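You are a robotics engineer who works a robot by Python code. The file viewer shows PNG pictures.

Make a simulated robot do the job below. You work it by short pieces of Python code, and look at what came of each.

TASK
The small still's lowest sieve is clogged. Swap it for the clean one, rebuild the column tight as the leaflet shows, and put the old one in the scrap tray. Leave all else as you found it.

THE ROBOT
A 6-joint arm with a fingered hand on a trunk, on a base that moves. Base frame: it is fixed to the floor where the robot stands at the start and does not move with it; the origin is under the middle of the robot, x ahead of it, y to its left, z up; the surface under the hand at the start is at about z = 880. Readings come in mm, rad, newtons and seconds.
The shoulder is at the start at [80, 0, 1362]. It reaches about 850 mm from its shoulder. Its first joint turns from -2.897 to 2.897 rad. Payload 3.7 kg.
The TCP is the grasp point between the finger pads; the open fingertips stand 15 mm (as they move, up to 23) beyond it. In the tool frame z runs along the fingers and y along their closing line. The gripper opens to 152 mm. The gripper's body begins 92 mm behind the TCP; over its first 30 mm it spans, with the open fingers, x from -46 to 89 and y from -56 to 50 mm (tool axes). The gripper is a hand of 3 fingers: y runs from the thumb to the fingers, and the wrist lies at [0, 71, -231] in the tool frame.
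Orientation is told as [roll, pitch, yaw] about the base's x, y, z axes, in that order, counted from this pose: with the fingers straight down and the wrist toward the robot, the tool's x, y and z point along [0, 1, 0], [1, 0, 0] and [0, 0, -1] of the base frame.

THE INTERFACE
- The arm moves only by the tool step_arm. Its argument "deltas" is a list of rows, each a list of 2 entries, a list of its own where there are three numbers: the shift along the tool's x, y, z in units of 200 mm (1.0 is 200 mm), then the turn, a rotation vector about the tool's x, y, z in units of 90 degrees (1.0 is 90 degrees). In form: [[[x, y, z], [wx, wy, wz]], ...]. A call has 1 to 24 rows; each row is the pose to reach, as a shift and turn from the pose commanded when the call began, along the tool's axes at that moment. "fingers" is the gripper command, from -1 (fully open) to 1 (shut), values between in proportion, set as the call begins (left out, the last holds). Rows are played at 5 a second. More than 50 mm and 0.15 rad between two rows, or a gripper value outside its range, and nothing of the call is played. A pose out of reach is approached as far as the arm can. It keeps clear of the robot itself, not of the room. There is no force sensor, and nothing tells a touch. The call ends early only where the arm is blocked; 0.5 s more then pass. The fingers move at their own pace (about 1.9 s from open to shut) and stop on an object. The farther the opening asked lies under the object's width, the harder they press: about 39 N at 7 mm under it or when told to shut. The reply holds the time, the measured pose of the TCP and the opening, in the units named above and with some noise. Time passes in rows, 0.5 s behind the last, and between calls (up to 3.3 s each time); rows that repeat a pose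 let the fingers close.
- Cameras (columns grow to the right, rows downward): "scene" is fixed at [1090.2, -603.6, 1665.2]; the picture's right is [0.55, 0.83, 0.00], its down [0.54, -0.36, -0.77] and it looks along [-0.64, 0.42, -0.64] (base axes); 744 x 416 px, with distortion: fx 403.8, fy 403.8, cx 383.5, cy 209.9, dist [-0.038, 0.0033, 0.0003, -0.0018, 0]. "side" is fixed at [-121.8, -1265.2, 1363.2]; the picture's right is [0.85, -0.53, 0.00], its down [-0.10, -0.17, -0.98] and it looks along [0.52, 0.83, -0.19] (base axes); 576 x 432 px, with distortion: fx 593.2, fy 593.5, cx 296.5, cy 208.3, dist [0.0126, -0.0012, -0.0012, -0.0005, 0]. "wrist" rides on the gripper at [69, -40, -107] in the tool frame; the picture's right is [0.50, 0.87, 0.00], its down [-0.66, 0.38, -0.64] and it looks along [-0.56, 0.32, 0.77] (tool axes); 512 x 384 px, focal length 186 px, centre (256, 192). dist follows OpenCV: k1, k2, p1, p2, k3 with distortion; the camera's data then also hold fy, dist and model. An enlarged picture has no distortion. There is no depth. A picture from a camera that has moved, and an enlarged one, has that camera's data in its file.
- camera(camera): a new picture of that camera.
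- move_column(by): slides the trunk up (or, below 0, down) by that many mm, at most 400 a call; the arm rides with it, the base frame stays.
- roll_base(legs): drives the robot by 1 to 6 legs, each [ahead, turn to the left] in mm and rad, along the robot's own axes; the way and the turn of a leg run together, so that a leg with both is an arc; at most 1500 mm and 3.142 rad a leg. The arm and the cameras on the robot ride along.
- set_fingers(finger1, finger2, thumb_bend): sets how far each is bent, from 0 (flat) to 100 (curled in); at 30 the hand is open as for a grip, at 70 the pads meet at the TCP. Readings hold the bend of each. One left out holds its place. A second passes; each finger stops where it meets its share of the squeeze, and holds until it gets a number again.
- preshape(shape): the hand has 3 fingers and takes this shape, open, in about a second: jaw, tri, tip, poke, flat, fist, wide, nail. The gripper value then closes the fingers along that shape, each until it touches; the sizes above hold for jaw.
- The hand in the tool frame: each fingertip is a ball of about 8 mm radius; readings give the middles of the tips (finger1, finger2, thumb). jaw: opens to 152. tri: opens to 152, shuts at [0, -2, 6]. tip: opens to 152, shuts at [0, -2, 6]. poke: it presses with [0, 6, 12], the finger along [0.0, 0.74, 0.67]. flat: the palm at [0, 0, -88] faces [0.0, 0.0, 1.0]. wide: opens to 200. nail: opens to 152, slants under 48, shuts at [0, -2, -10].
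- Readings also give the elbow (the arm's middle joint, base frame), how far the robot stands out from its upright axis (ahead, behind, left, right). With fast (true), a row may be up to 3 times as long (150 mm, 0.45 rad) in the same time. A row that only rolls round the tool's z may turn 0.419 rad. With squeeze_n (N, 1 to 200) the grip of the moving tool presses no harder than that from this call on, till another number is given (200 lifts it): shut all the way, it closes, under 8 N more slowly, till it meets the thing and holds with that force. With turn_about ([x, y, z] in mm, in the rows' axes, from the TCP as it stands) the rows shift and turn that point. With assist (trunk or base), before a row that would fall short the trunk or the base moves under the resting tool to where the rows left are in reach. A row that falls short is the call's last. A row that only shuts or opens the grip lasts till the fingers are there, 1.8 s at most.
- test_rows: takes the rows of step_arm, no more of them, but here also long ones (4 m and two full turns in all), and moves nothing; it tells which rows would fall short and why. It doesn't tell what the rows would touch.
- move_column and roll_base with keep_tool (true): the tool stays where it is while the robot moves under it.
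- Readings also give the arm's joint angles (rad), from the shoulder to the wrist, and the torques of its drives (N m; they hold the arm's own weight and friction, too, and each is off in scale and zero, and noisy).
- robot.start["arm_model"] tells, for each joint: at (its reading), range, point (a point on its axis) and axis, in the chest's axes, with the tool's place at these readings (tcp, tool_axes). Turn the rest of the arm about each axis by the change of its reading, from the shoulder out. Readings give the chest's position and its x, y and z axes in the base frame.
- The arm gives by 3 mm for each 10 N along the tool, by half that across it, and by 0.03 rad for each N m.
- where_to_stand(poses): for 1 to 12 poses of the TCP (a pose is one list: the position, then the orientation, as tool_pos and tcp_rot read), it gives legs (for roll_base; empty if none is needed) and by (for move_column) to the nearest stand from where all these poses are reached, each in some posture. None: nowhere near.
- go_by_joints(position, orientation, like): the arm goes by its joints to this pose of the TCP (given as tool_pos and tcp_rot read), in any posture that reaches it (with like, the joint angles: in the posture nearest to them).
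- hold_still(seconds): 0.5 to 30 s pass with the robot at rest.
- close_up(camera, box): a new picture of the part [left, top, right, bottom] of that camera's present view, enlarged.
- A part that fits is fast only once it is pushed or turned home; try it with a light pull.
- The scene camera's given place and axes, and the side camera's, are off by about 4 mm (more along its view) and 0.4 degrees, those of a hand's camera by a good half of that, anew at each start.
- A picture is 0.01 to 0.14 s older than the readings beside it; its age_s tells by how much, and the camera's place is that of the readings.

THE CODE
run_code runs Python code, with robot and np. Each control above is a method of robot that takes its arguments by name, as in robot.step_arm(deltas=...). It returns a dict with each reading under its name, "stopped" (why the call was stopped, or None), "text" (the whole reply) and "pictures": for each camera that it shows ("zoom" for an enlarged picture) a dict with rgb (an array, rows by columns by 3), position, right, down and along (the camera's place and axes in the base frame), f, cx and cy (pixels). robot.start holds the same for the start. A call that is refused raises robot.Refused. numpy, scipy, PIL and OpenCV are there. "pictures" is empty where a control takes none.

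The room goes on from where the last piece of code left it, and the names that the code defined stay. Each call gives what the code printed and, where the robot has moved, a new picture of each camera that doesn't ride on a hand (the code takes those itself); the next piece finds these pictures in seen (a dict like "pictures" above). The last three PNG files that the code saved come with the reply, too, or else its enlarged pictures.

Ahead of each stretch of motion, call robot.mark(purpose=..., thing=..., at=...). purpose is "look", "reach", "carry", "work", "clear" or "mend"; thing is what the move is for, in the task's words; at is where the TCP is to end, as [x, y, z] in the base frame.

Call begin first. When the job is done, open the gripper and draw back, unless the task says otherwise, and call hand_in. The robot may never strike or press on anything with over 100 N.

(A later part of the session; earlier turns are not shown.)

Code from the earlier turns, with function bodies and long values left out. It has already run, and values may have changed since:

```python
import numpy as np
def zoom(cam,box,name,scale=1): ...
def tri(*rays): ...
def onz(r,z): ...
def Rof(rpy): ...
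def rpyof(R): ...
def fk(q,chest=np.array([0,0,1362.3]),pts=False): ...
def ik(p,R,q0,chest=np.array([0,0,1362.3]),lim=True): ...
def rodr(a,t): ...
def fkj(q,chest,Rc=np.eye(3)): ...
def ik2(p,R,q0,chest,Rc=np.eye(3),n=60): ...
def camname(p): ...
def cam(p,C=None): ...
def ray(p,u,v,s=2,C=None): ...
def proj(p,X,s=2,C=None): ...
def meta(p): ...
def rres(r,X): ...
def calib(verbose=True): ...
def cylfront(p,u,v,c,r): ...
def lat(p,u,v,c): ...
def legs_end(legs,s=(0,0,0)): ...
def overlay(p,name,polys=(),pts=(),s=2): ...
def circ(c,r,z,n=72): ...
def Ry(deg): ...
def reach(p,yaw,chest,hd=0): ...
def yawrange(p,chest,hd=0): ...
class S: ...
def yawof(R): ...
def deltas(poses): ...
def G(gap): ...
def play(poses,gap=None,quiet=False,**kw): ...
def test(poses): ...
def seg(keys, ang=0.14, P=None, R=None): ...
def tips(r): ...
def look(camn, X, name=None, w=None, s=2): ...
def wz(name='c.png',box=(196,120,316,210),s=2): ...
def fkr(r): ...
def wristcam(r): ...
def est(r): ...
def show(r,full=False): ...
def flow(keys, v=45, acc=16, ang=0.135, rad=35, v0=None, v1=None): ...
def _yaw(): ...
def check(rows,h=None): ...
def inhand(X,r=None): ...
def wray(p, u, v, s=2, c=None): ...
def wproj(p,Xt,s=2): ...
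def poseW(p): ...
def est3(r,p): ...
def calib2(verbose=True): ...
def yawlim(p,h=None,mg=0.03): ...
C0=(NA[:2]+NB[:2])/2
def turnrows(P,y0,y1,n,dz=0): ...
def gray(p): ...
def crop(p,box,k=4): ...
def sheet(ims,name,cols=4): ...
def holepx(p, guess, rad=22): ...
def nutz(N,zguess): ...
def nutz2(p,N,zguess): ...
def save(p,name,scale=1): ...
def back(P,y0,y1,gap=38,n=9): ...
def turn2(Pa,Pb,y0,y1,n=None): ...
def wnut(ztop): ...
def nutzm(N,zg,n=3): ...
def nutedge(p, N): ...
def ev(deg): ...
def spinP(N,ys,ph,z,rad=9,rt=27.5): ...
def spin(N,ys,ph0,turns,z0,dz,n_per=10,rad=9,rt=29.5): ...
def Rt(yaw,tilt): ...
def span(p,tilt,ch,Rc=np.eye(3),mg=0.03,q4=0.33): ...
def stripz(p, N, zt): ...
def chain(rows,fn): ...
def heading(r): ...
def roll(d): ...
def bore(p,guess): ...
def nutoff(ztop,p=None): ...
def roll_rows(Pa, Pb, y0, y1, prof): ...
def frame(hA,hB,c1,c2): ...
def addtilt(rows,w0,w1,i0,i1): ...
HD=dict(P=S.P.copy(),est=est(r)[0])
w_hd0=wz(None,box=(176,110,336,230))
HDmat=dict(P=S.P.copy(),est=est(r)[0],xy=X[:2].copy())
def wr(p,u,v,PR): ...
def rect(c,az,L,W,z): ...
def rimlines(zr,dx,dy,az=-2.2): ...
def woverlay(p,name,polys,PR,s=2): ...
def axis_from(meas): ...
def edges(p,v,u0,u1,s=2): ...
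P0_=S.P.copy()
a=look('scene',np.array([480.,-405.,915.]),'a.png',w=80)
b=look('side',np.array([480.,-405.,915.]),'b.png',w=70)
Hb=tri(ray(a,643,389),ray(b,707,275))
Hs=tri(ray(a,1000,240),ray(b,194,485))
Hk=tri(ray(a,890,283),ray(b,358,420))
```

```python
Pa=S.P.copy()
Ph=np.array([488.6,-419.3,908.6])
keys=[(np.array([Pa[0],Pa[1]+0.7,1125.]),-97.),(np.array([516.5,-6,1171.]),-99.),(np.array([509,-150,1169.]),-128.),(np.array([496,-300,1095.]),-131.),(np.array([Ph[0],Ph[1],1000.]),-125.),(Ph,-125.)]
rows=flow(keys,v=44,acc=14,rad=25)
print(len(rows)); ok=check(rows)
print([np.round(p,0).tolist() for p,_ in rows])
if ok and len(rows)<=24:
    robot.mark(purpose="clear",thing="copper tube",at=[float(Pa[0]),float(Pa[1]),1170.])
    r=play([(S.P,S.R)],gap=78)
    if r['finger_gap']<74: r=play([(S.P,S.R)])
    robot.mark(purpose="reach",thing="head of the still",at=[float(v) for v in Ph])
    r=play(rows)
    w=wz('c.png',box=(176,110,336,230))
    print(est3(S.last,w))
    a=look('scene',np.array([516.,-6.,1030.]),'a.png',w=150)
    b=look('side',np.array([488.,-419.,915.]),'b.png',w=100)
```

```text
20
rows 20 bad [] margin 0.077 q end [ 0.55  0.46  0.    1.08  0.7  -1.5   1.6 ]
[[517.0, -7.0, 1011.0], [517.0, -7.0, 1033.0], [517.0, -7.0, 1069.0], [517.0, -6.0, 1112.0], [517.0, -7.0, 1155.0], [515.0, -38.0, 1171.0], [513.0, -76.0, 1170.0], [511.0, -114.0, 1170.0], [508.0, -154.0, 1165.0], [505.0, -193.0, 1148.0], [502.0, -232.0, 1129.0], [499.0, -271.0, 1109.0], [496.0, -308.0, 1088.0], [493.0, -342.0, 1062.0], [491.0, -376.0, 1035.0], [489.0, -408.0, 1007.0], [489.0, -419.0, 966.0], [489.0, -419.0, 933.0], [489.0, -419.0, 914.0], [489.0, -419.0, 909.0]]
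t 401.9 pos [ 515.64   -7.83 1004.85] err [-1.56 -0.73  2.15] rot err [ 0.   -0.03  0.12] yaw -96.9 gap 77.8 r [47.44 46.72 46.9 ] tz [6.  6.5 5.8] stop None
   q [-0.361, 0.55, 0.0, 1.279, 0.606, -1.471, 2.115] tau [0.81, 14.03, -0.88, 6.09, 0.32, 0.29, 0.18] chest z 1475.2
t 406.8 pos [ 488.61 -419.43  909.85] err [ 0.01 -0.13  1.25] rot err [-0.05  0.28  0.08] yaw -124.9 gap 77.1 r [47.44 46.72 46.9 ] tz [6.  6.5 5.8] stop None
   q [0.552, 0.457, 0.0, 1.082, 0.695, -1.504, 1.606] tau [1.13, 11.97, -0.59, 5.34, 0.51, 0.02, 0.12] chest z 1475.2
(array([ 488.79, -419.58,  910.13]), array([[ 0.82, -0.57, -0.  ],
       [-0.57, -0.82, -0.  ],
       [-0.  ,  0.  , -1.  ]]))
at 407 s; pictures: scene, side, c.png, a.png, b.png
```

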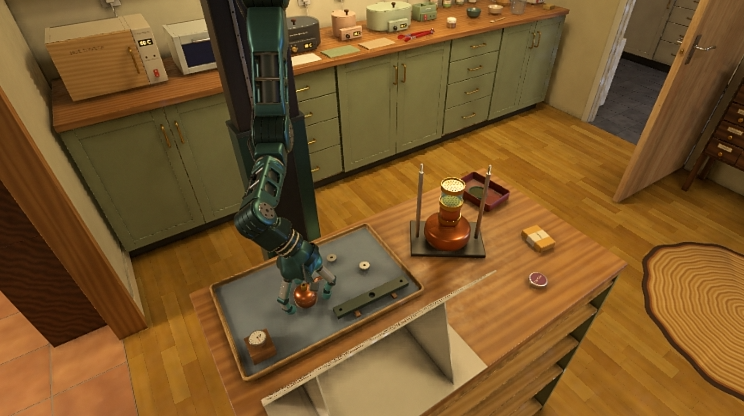

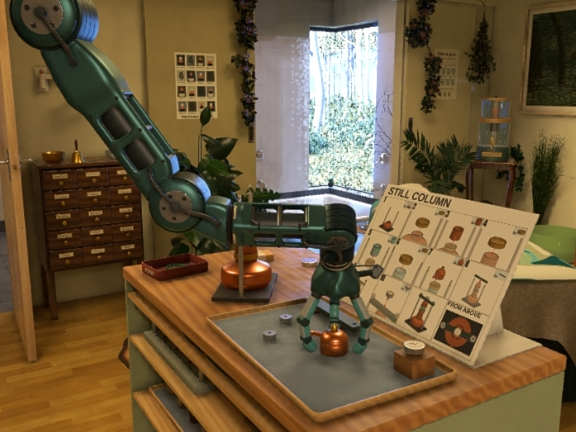

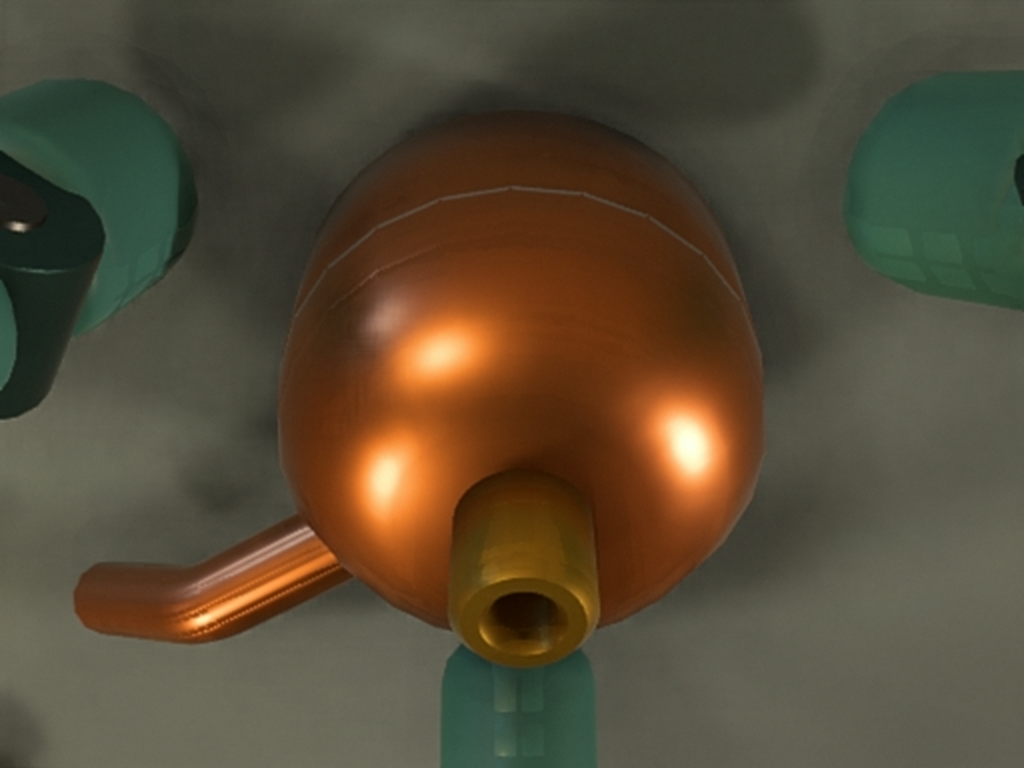

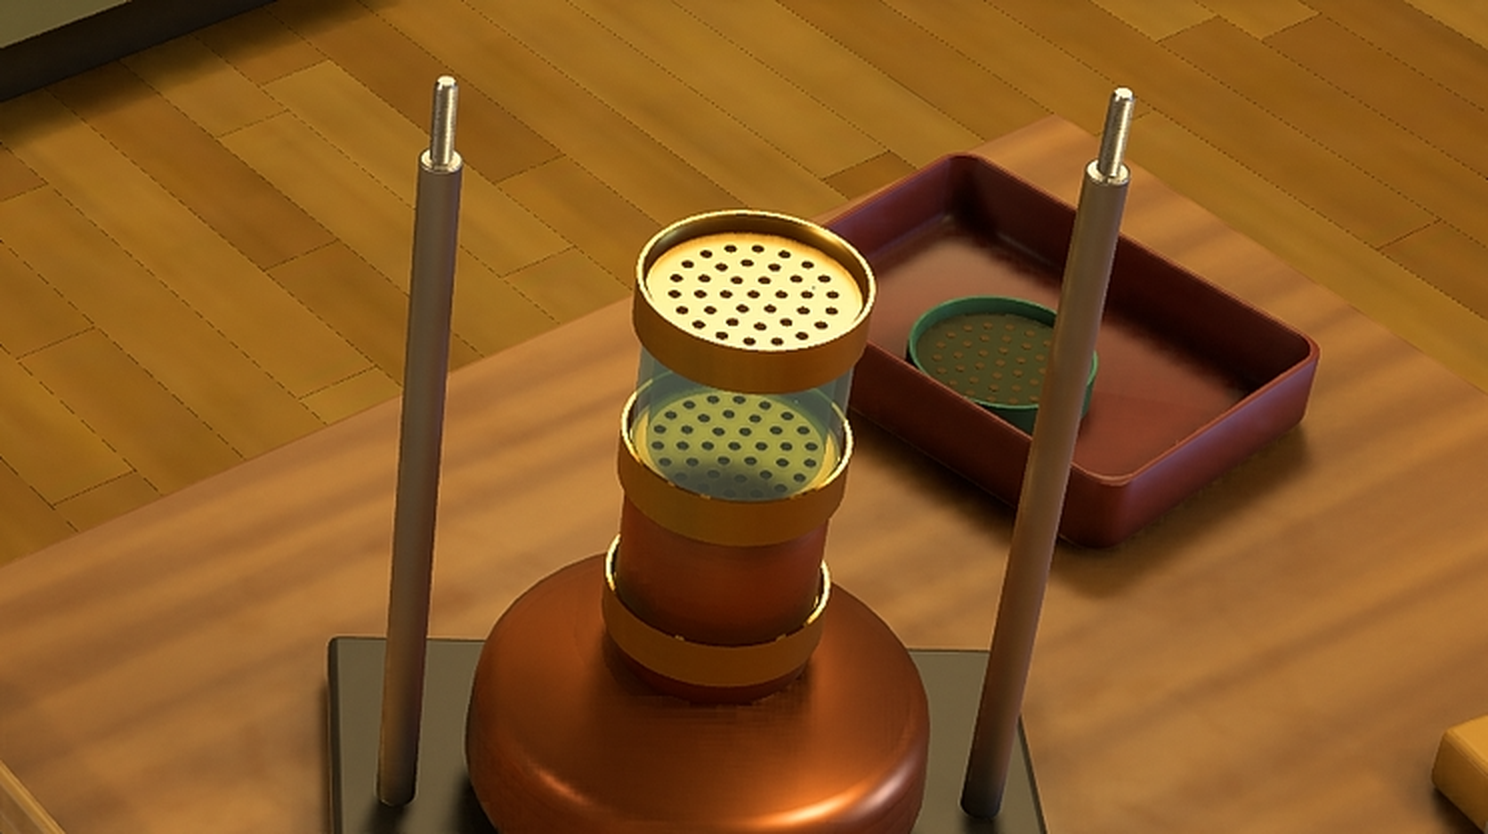

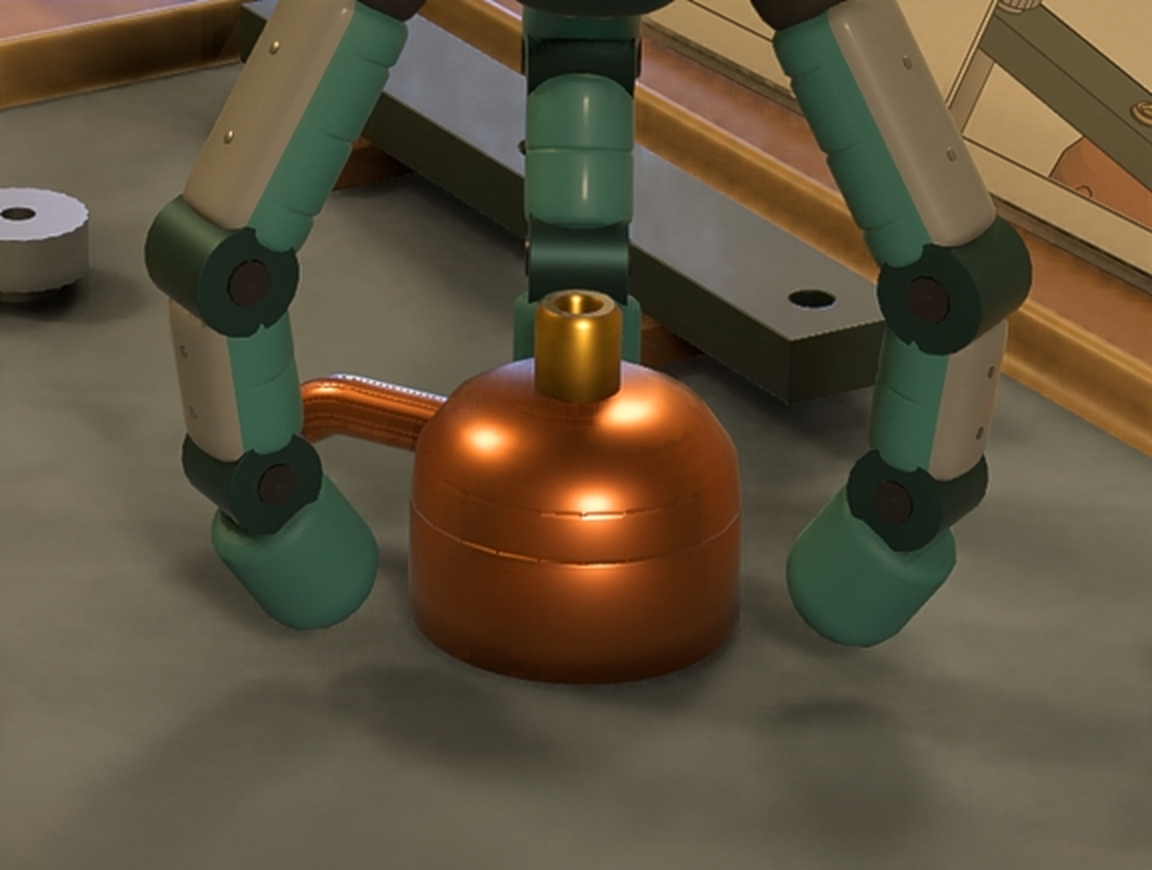

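```python
r=play([(S.P+np.array([-0.7,0,-1.2]),S.R)],gap=0,squeeze_n=16)
g0=r['finger_gap']
if g0>53: r=play([(S.P,S.R)],gap=0)
w=wz('c.png',box=(176,110,336,230))
print(est3(S.last,w))
b=look('side',np.array([488.,-419.,915.]),'b.png',w=100)
a=look('scene',np.array([516.,-6.,1068.]),'a.png',w=60)
```

```text
t 407.5 pos [ 487.35 -420.42  907.6 ] err [-0.55 -1.12  0.2 ] rot err [-0.03  0.28  0.09] yaw -124.9 gap 63.2 r [41.68 41.1  39.2 ] tz [6.3 6.  6.2] stop None
   q [0.555, 0.457, 0.0, 1.073, 0.696, -1.501, 1.599] tau [1.07, 11.87, -0.48, 4.76, 0.38, -0.03, 0.18] chest z 1475.2
t 408.2 pos [ 487.29 -420.59  907.83] err [-0.61 -1.29  0.43] rot err [-0.05  0.29  0.09] yaw -124.9 gap 50.5 r [33.63 33.41 34.  ] tz [6.  5.9 6.4] stop None
   q [0.555, 0.457, 0.0, 1.075, 0.695, -1.501, 1.599] tau [0.85, 12.74, -0.29, 4.89, 0.33, 0.22, 0.11] chest z 1475.2
(array([ 487.14, -420.37,  907.94]), array([[ 0.82, -0.57, -0.01],
       [-0.57, -0.82, -0.  ],
       [-0.  ,  0.  , -1.  ]]))
at 408 s; pictures: scene, side, c.png, b.png, a.png
```

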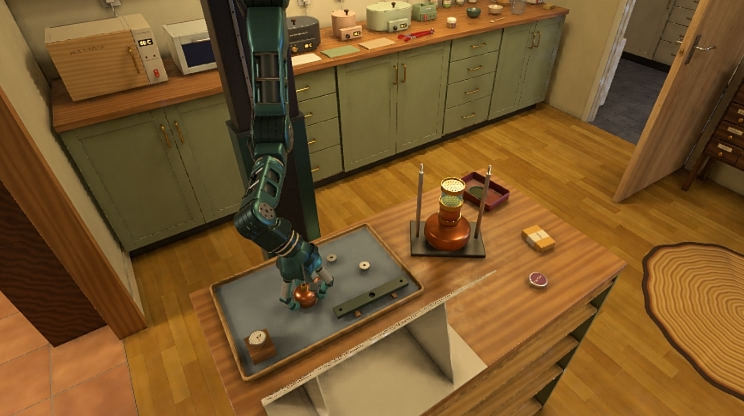

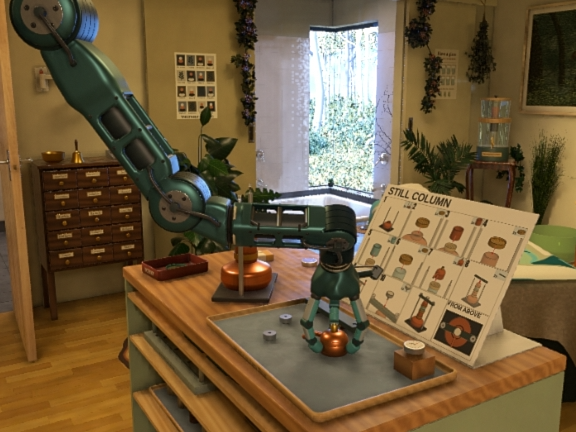

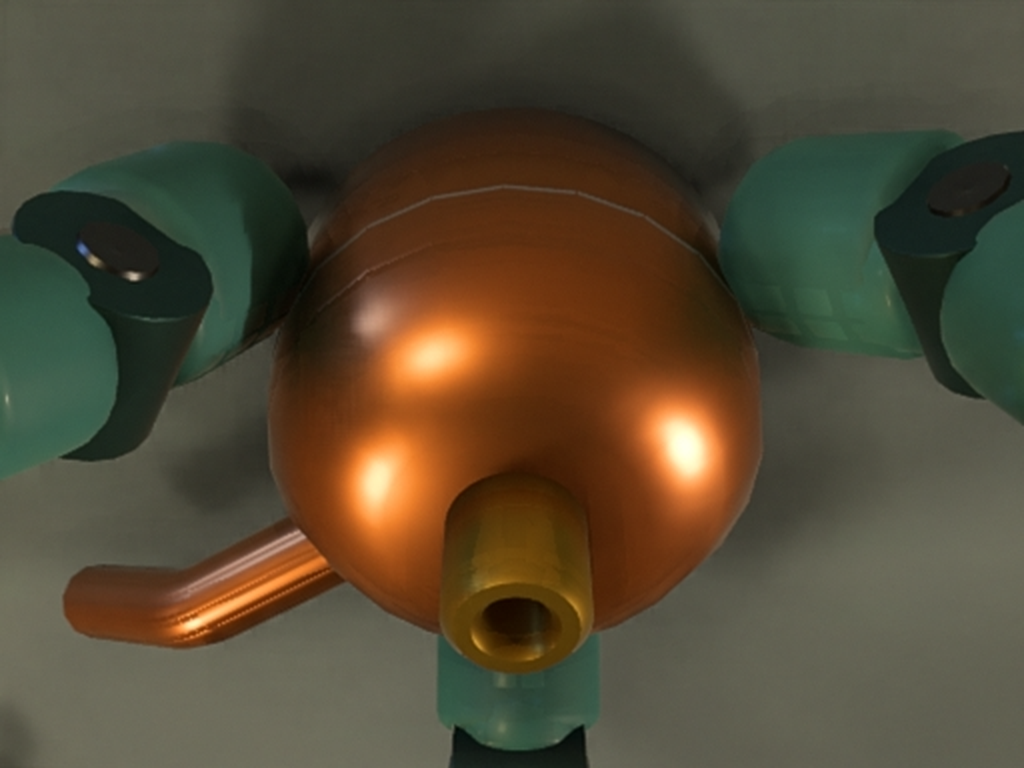

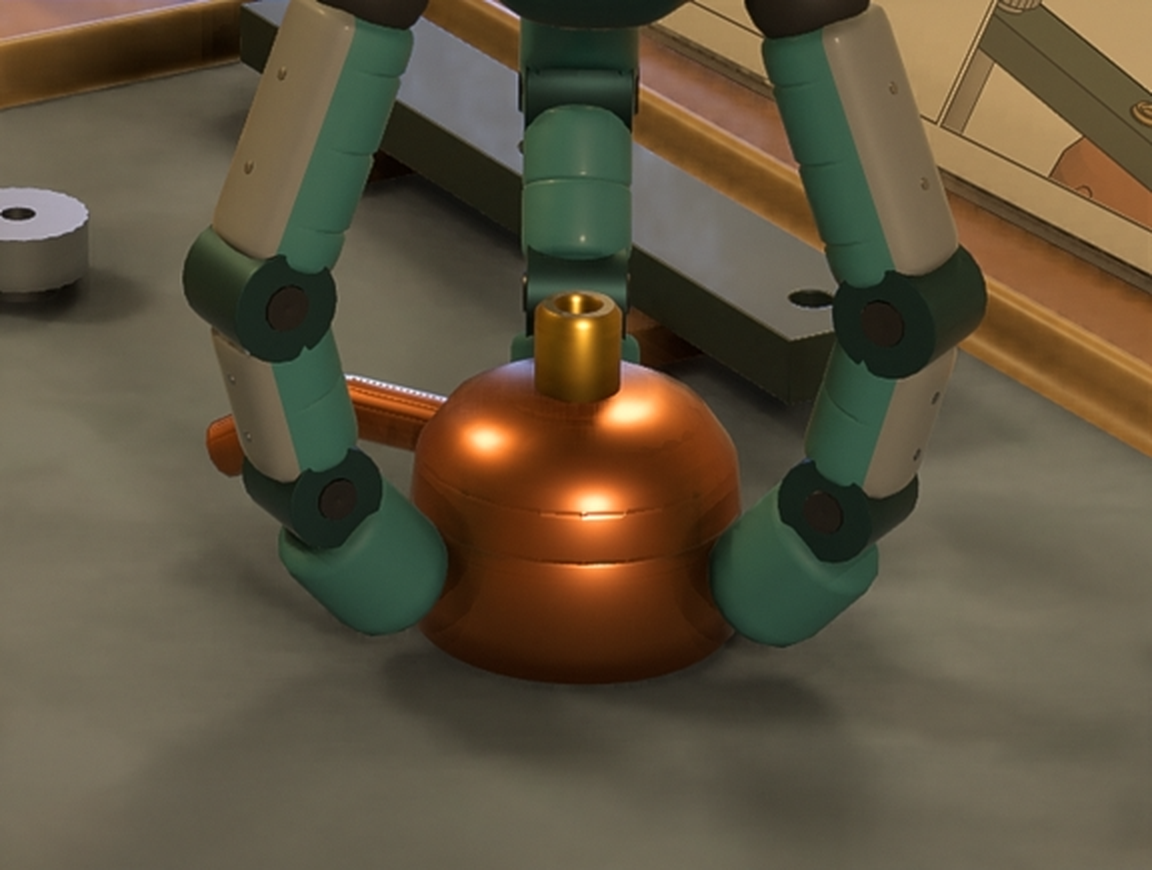

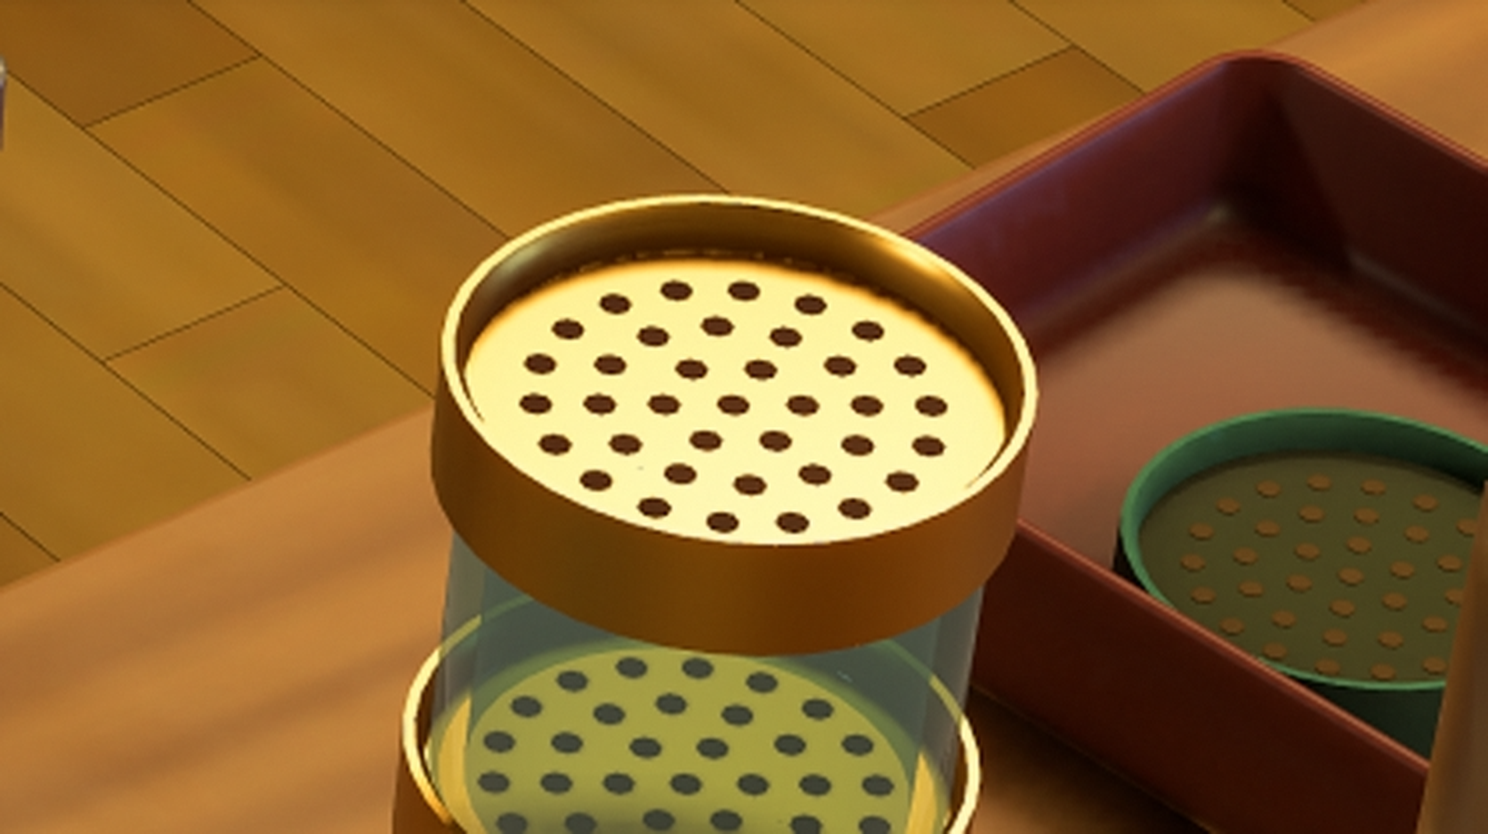

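```python
s3=onz(ray(a,733,404),1069.5); print('top sieve',s3)
Pa=S.P.copy()
keys=[(Pa+[0,0,60],-125.),(np.array([496,-300,1095.]),-131.),(np.array([509,-150,1172.]),-128.),(np.array([517.3,-6.5,1174.]),-99.),(np.array([517.3,-6.5,1130.]),-97.),(np.array([517.3,-6.5,1100.5]),-97.)]
rows=flow(keys,v=38,acc=11,rad=25)
print(len(rows)); ok=check(rows)
print([np.round(p,0).tolist() for p,_ in rows])
if ok and len(rows)<=24:
    robot.mark(purpose="carry",thing="head of the still",at=[516.,-6.,1093.])
    r=play(rows)
    w=wz('c.png',box=(176,110,336,230))
    print(est3(S.last,w))
    a=look('scene',np.array([516.,-6.,1082.]),'a.png',w=62)
    b=look('side',np.array([516.,-6.,1082.]),'b.png',w=55)
```

```text
top sieve [ 515.25   -6.38 1069.5 ]
20
rows 20 bad [] margin 0.073 q end [-0.36  0.64  0.    1.49  0.61 -1.72  2.29]
[[488.0, -419.0, 914.0], [488.0, -419.0, 931.0], [488.0, -417.0, 958.0], [489.0, -399.0, 989.0], [491.0, -374.0, 1016.0], [493.0, -349.0, 1043.0], [494.0, -324.0, 1070.0], [496.0, -297.0, 1095.0], [499.0, -265.0, 1113.0], [502.0, -233.0, 1129.0], [505.0, -200.0, 1146.0], [507.0, -168.0, 1163.0], [510.0, -132.0, 1172.0], [512.0, -96.0, 1173.0], [514.0, -59.0, 1173.0], [516.0, -23.0, 1173.0], [517.0, -6.0, 1145.0], [517.0, -6.0, 1120.0], [517.0, -6.0, 1105.0], [517.0, -6.0, 1100.0]]
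t 412.7 pos [ 516.3    -7.2  1101.09] err [-1.   -0.7   0.59] rot err [-0.11  0.07  0.1 ] yaw -96.9 gap 48.7 r [32.49 31.4  31.11] tz [5.9 6.2 6. ] stop None
   q [-0.361, 0.637, 0.0, 1.499, 0.609, -1.726, 2.29] tau [0.44, 15.87, -0.41, 5.07, 0.38, 0.59, 0.14] chest z 1475.6
(array([ 516.12,   -7.28, 1101.39]), array([[ 0.99, -0.12, -0.  ],
       [-0.12, -0.99, -0.  ],
       [-0.  ,  0.  , -1.  ]]))
at 413 s; pictures: scene, side, c.png, a.png, b.png
```

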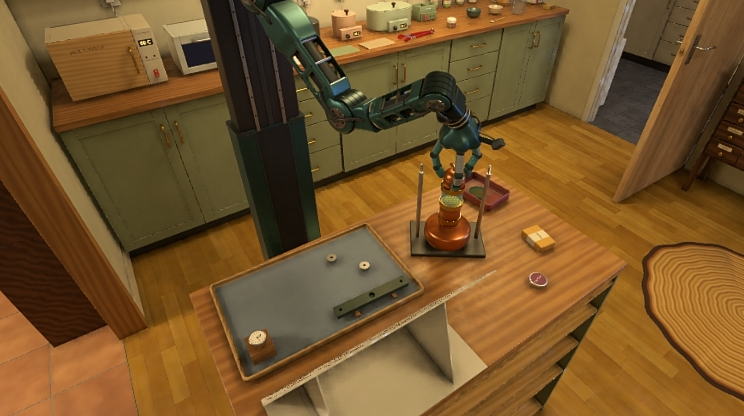

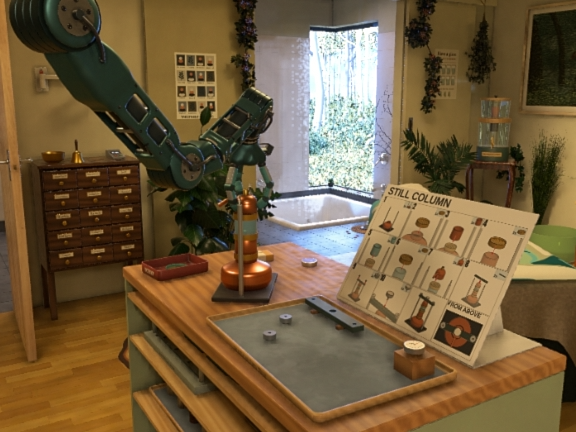

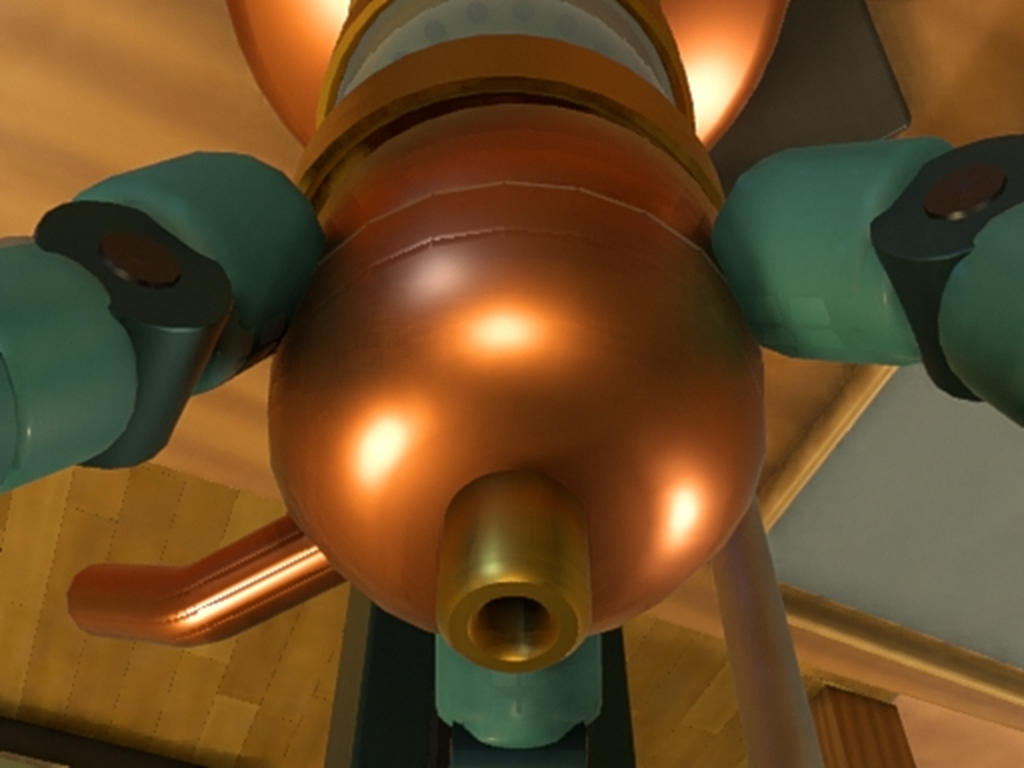

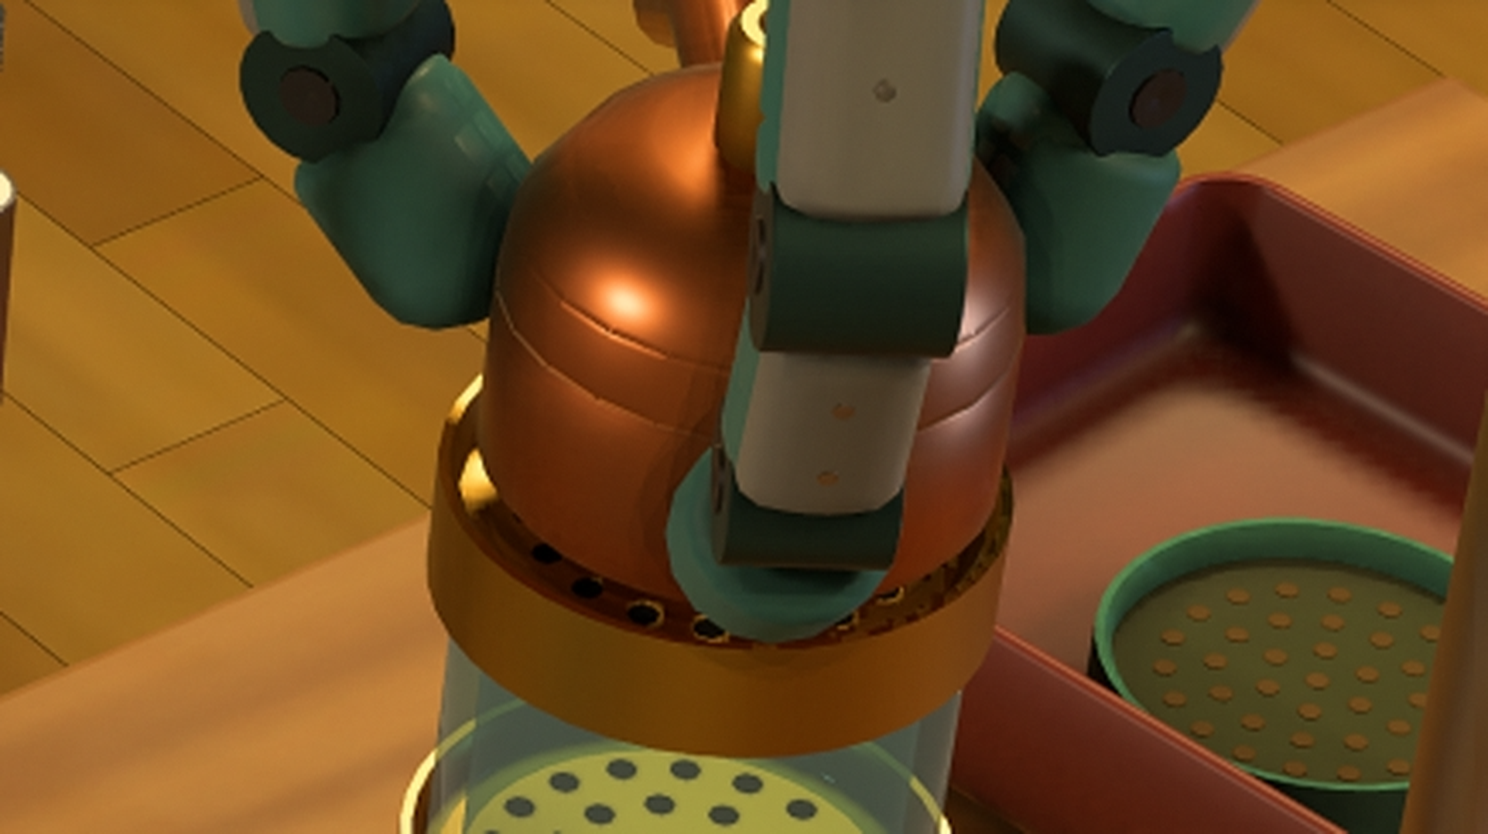

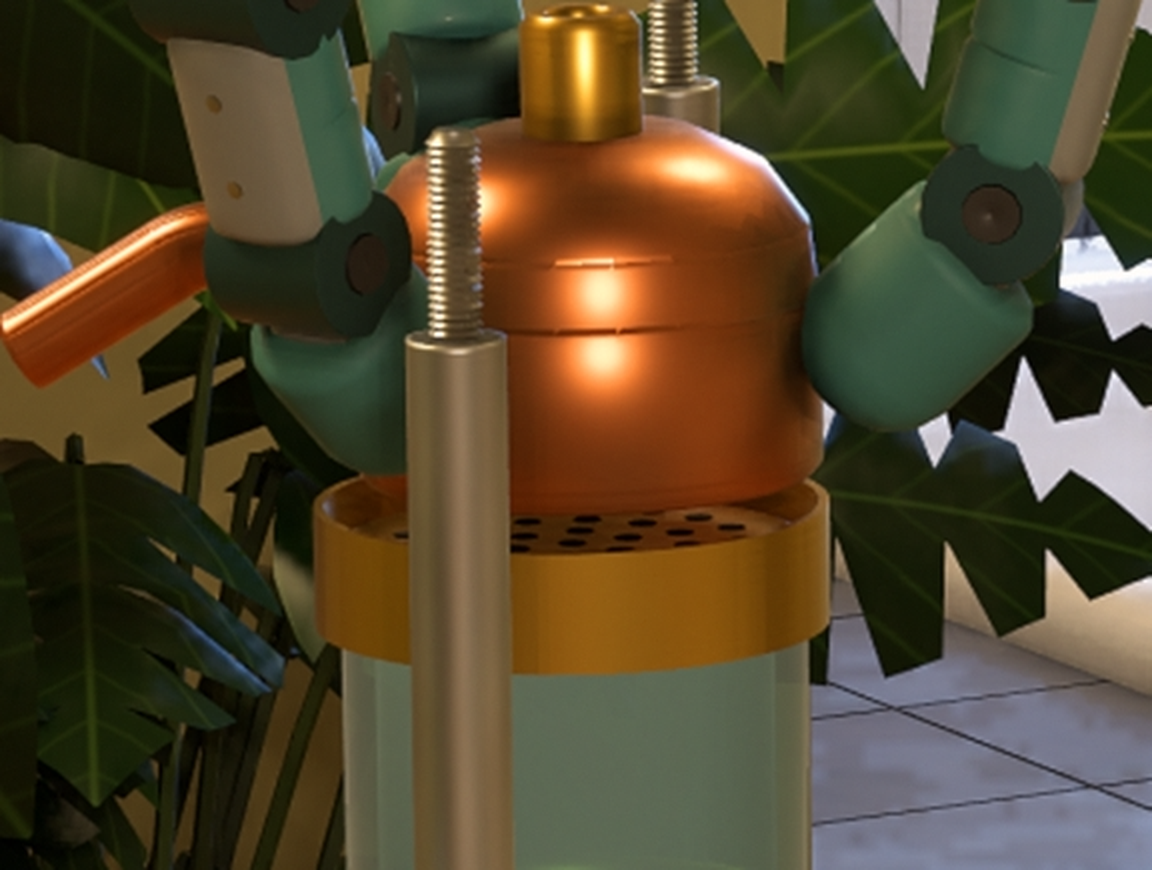

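```python
def axis_r(meas,rad):
    A=[];B=[]
    for p,u,v,sg in meas:
        o,d=ray(p,u,v); n=np.array([d[1],-d[0]]); n/=np.linalg.norm(n)
        A.append(n); B.append(n@o[:2]-sg*rad)
    x=np.linalg.lstsq(np.array(A),np.array(B),rcond=None)[0]
    return x, np.array(A)@x-np.array(B)
mh=[(b,edges(b,450,812,835),450,1),(a,edges(a,355,476,498),355,-1),(a,edges(a,400,1005,1028),400,1)]
ms=[(b,edges(b,570,305,325),570,-1),(b,edges(b,560,820,842),560,1),(a,edges(a,550,418,440),550,-1),(a,edges(a,560,995,1016),560,1)]
print([round(m[1],1) for m in mh+ms])
h_,e=axis_r(mh,27); s_,e2=axis_from(ms); print(h_,e,s_,e2)
print('boss',axis_r([(b,edges(b,90,510,530),90,-1),(b,edges(b,50,632,648),50,1),(a,718,100,-1)],7))
for pic,nm in ((a,'a.png'),(b,'b.png')):
    overlay(pic,nm,polys=[(circ(h_[:2],27,1078.0),'cyan'),(circ(s_[:2],s_[2],1074.3),'lime'),(circ(s_[:2],s_[2],1060.3),'lime')])
```

```text
[np.float64(823.9), np.float64(486.2), np.float64(1013.4), np.float64(313.7), np.float64(834.6), np.float64(427.6), np.float64(1005.7)]
[517.28  -6.86] [-0.01 -0.11  0.11] [515.39  -6.36  29.87] [ 0.14 -0.15 -0.14  0.14]
boss (array([517.15,  -6.34]), array([-0.05,  0.05,  0.  ]))
at 413 s; pictures: a.png, b.png
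```

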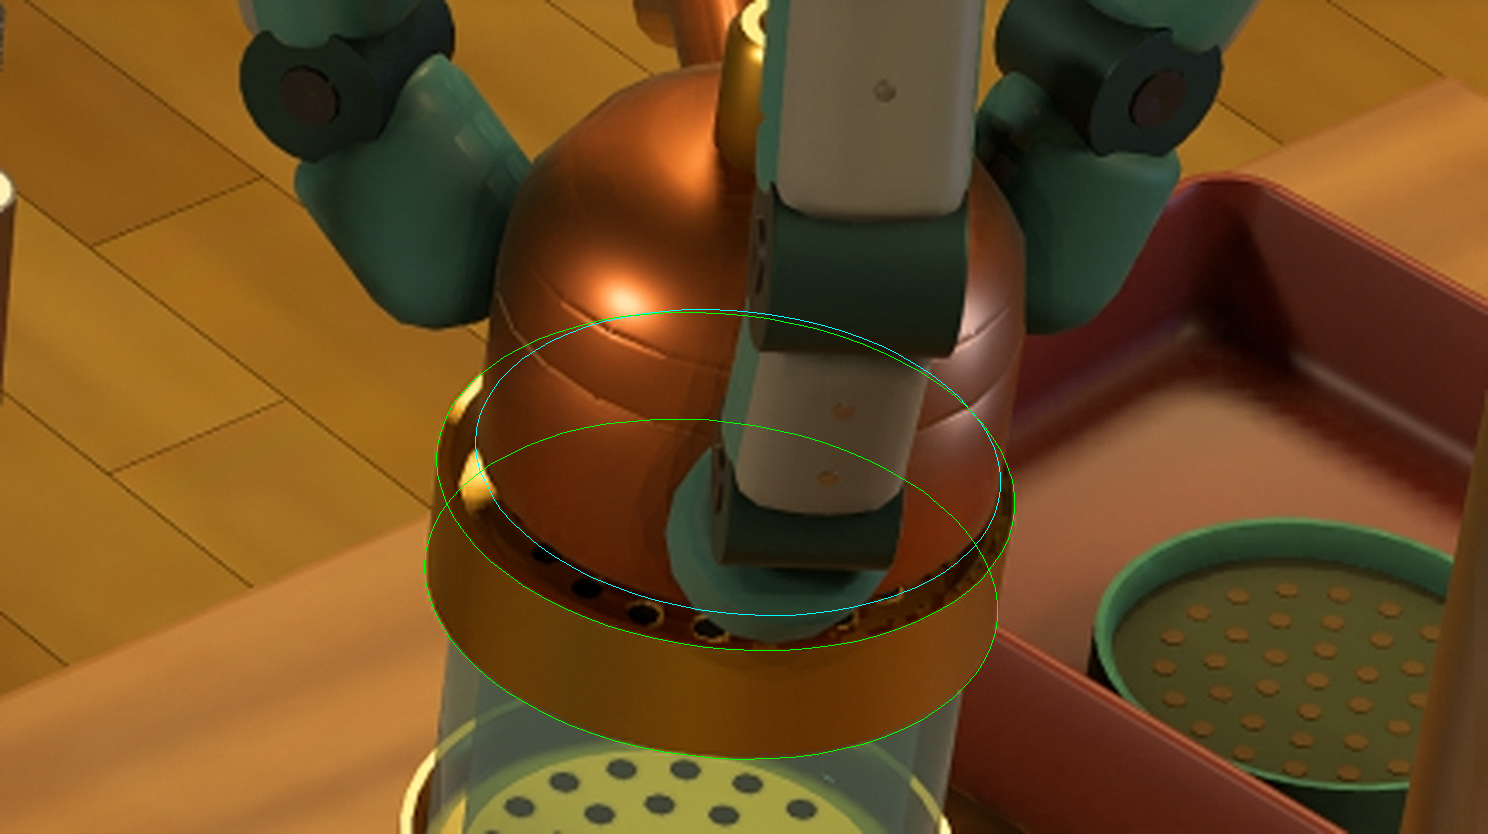

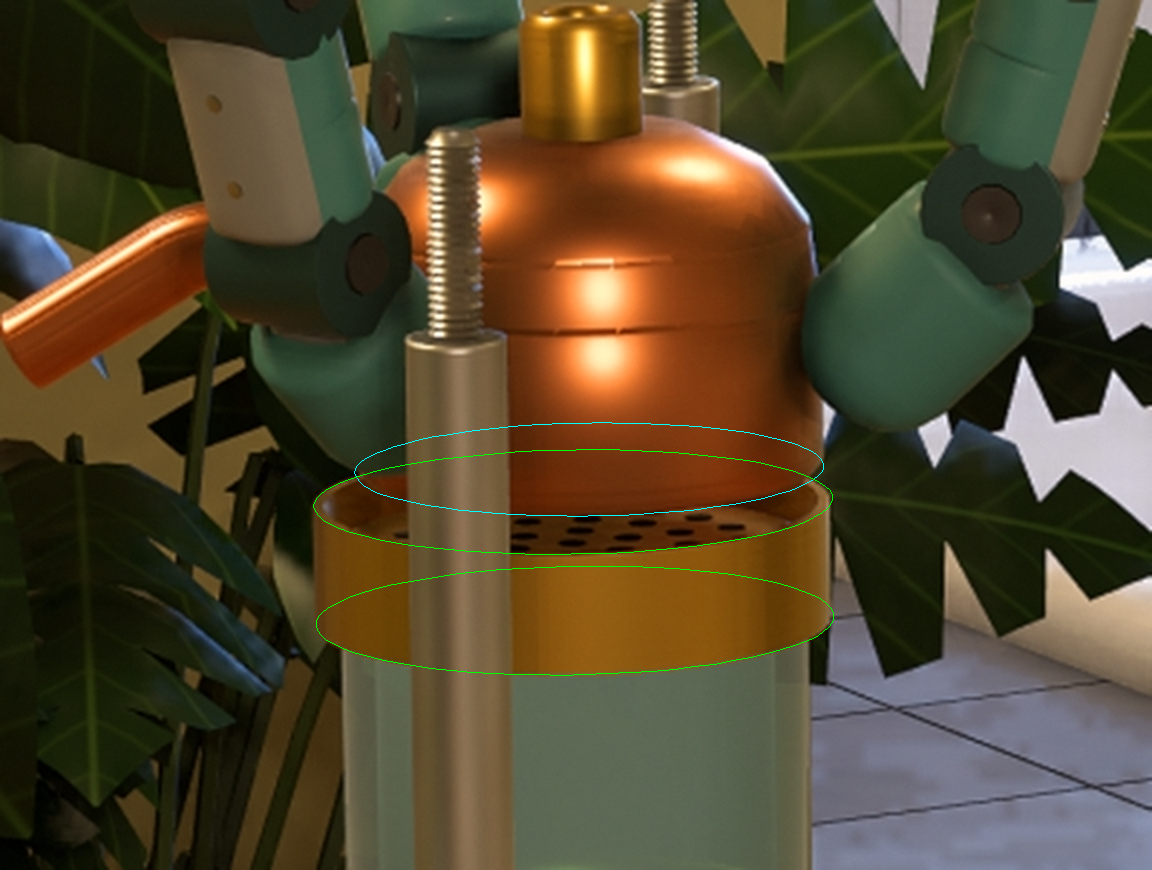

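```python
P0_=S.P.copy()
r=play([(P0_+np.array([-1.7,0.6,-2.2]),S.R)])
a=look('scene',np.array([516.,-6.,1082.]),'a.png',w=62)
b=look('side',np.array([516.,-6.,1082.]),'b.png',w=55)
mh=[(b,edges(b,455,790,830),455,1),(a,edges(a,358,465,498),358,-1),(a,edges(a,410,990,1028),410,1)]
print([round(m[1],1) for m in mh])
h_,e=axis_r(mh,27); print(h_,e)
for pic,nm in ((a,'a.png'),(b,'b.png')):
    overlay(pic,nm,polys=[(circ(h_[:2],27,1076.0),'cyan')])
```

```text
t 413.4 pos [ 515.78   -7.04 1099.27] err [ 0.18 -1.14  0.97] rot err [-0.05  0.05  0.09] yaw -96.9 gap 48.7 r [32.49 31.4  31.11] tz [5.9 6.2 6. ] stop None
   q [-0.363, 0.632, 0.0, 1.501, 0.609, -1.721, 2.29] tau [0.77, 15.13, -0.24, 6.31, 0.3, 0.35, -0.01] chest z 1475.6
[np.float64(815.6), np.float64(476.2), np.float64(1002.6)]
[516.11  -7.02] [-0.   -0.05  0.05]
at 413 s; pictures: scene, side, a.png, b.png
```

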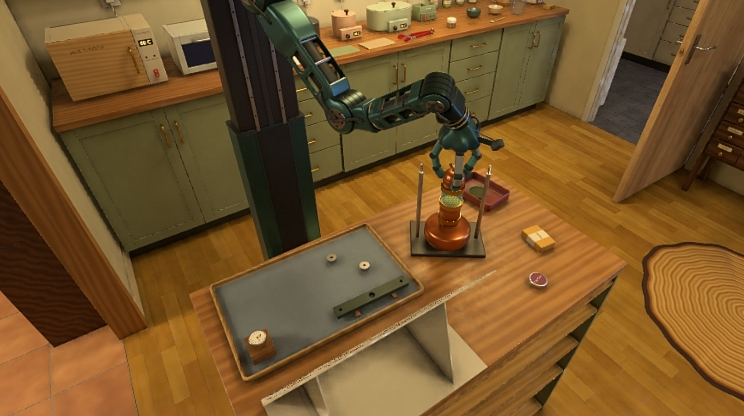

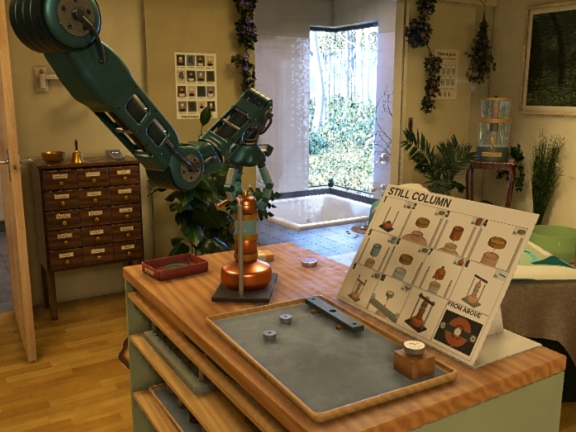

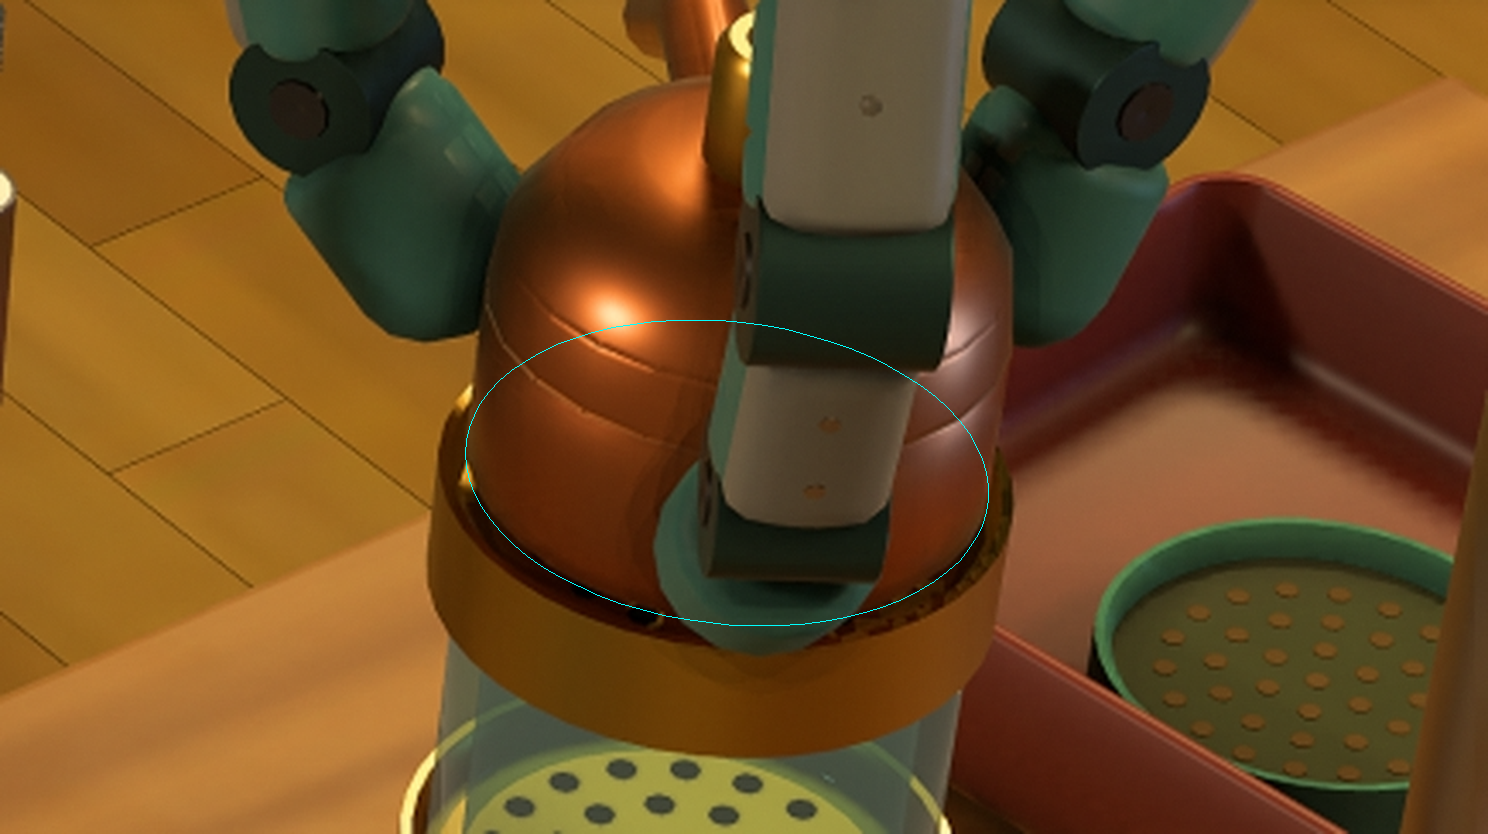

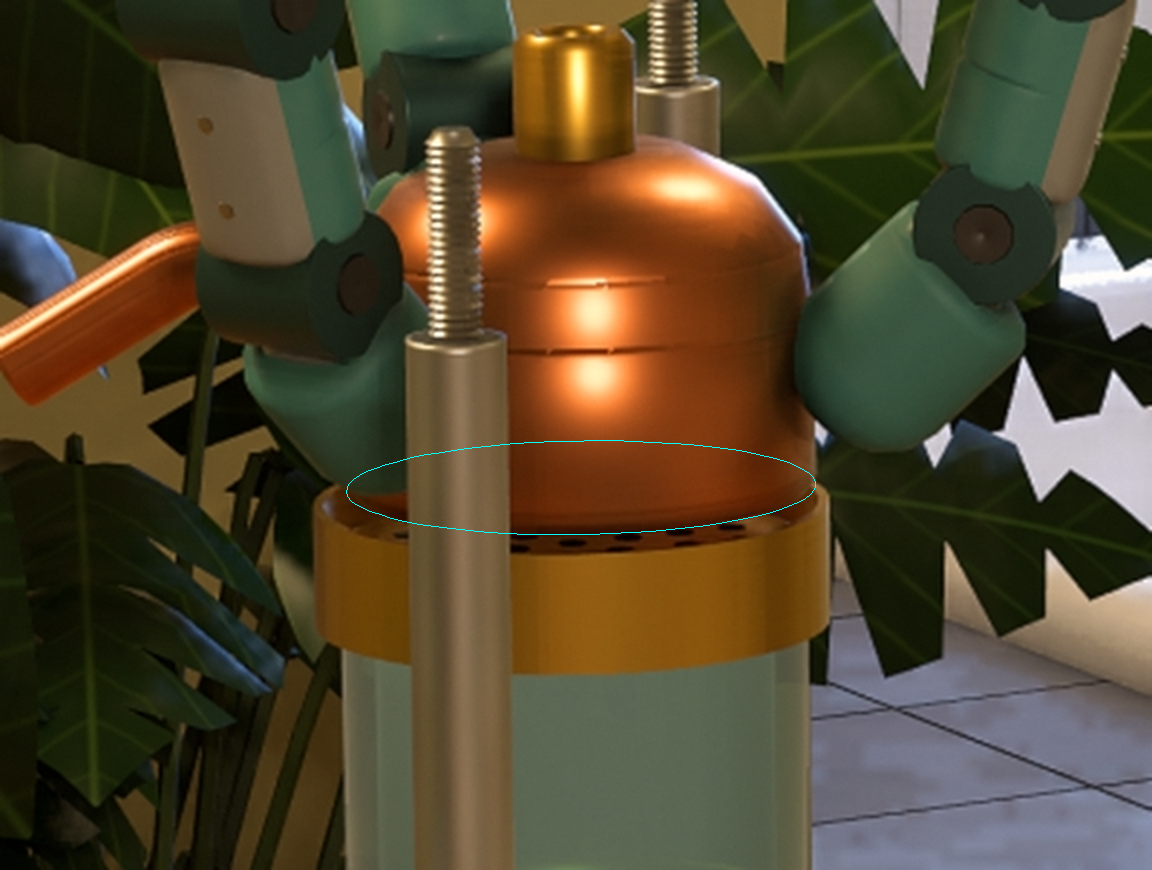

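```python
P0_=S.P.copy()
r=play([(P0_+np.array([-0.5,1.1,-0.8]),S.R),(P0_+np.array([-0.5,1.1,-3.0]),S.R),(P0_+np.array([-0.5,1.1,-5.5]),S.R),(P0_+np.array([-0.5,1.1,-7.4]),S.R)])
a=look('scene',np.array([516.,-6.,1082.]),'a.png',w=90)
b=look('side',np.array([516.,-6.,1090.]),'b.png',w=70)
for pic,nm in ((a,'a.png'),(b,'b.png')):
    overlay(pic,nm,polys=[(circ(C0[:2],6,1123.1),'cyan'),(circ(C0[:2],29.7,1074.3),'lime'),(circ(C0[:2],29.7,1060.3),'lime')])
```

```text
t 414.7 pos [ 514.15   -5.33 1093.22] err [-0.95 -0.53  2.32] rot err [-0.02  0.04  0.06] yaw -96.9 gap 49.2 r [32.49 31.4  31.11] tz [5.9 6.2 6. ] stop None
   q [-0.368, 0.623, 0.0, 1.491, 0.604, -1.703, 2.283] tau [1.11, 14.63, -0.35, 4.81, 0.35, 0.53, 0.18] chest z 1475.6
at 415 s; pictures: scene, side, a.png, b.png
```

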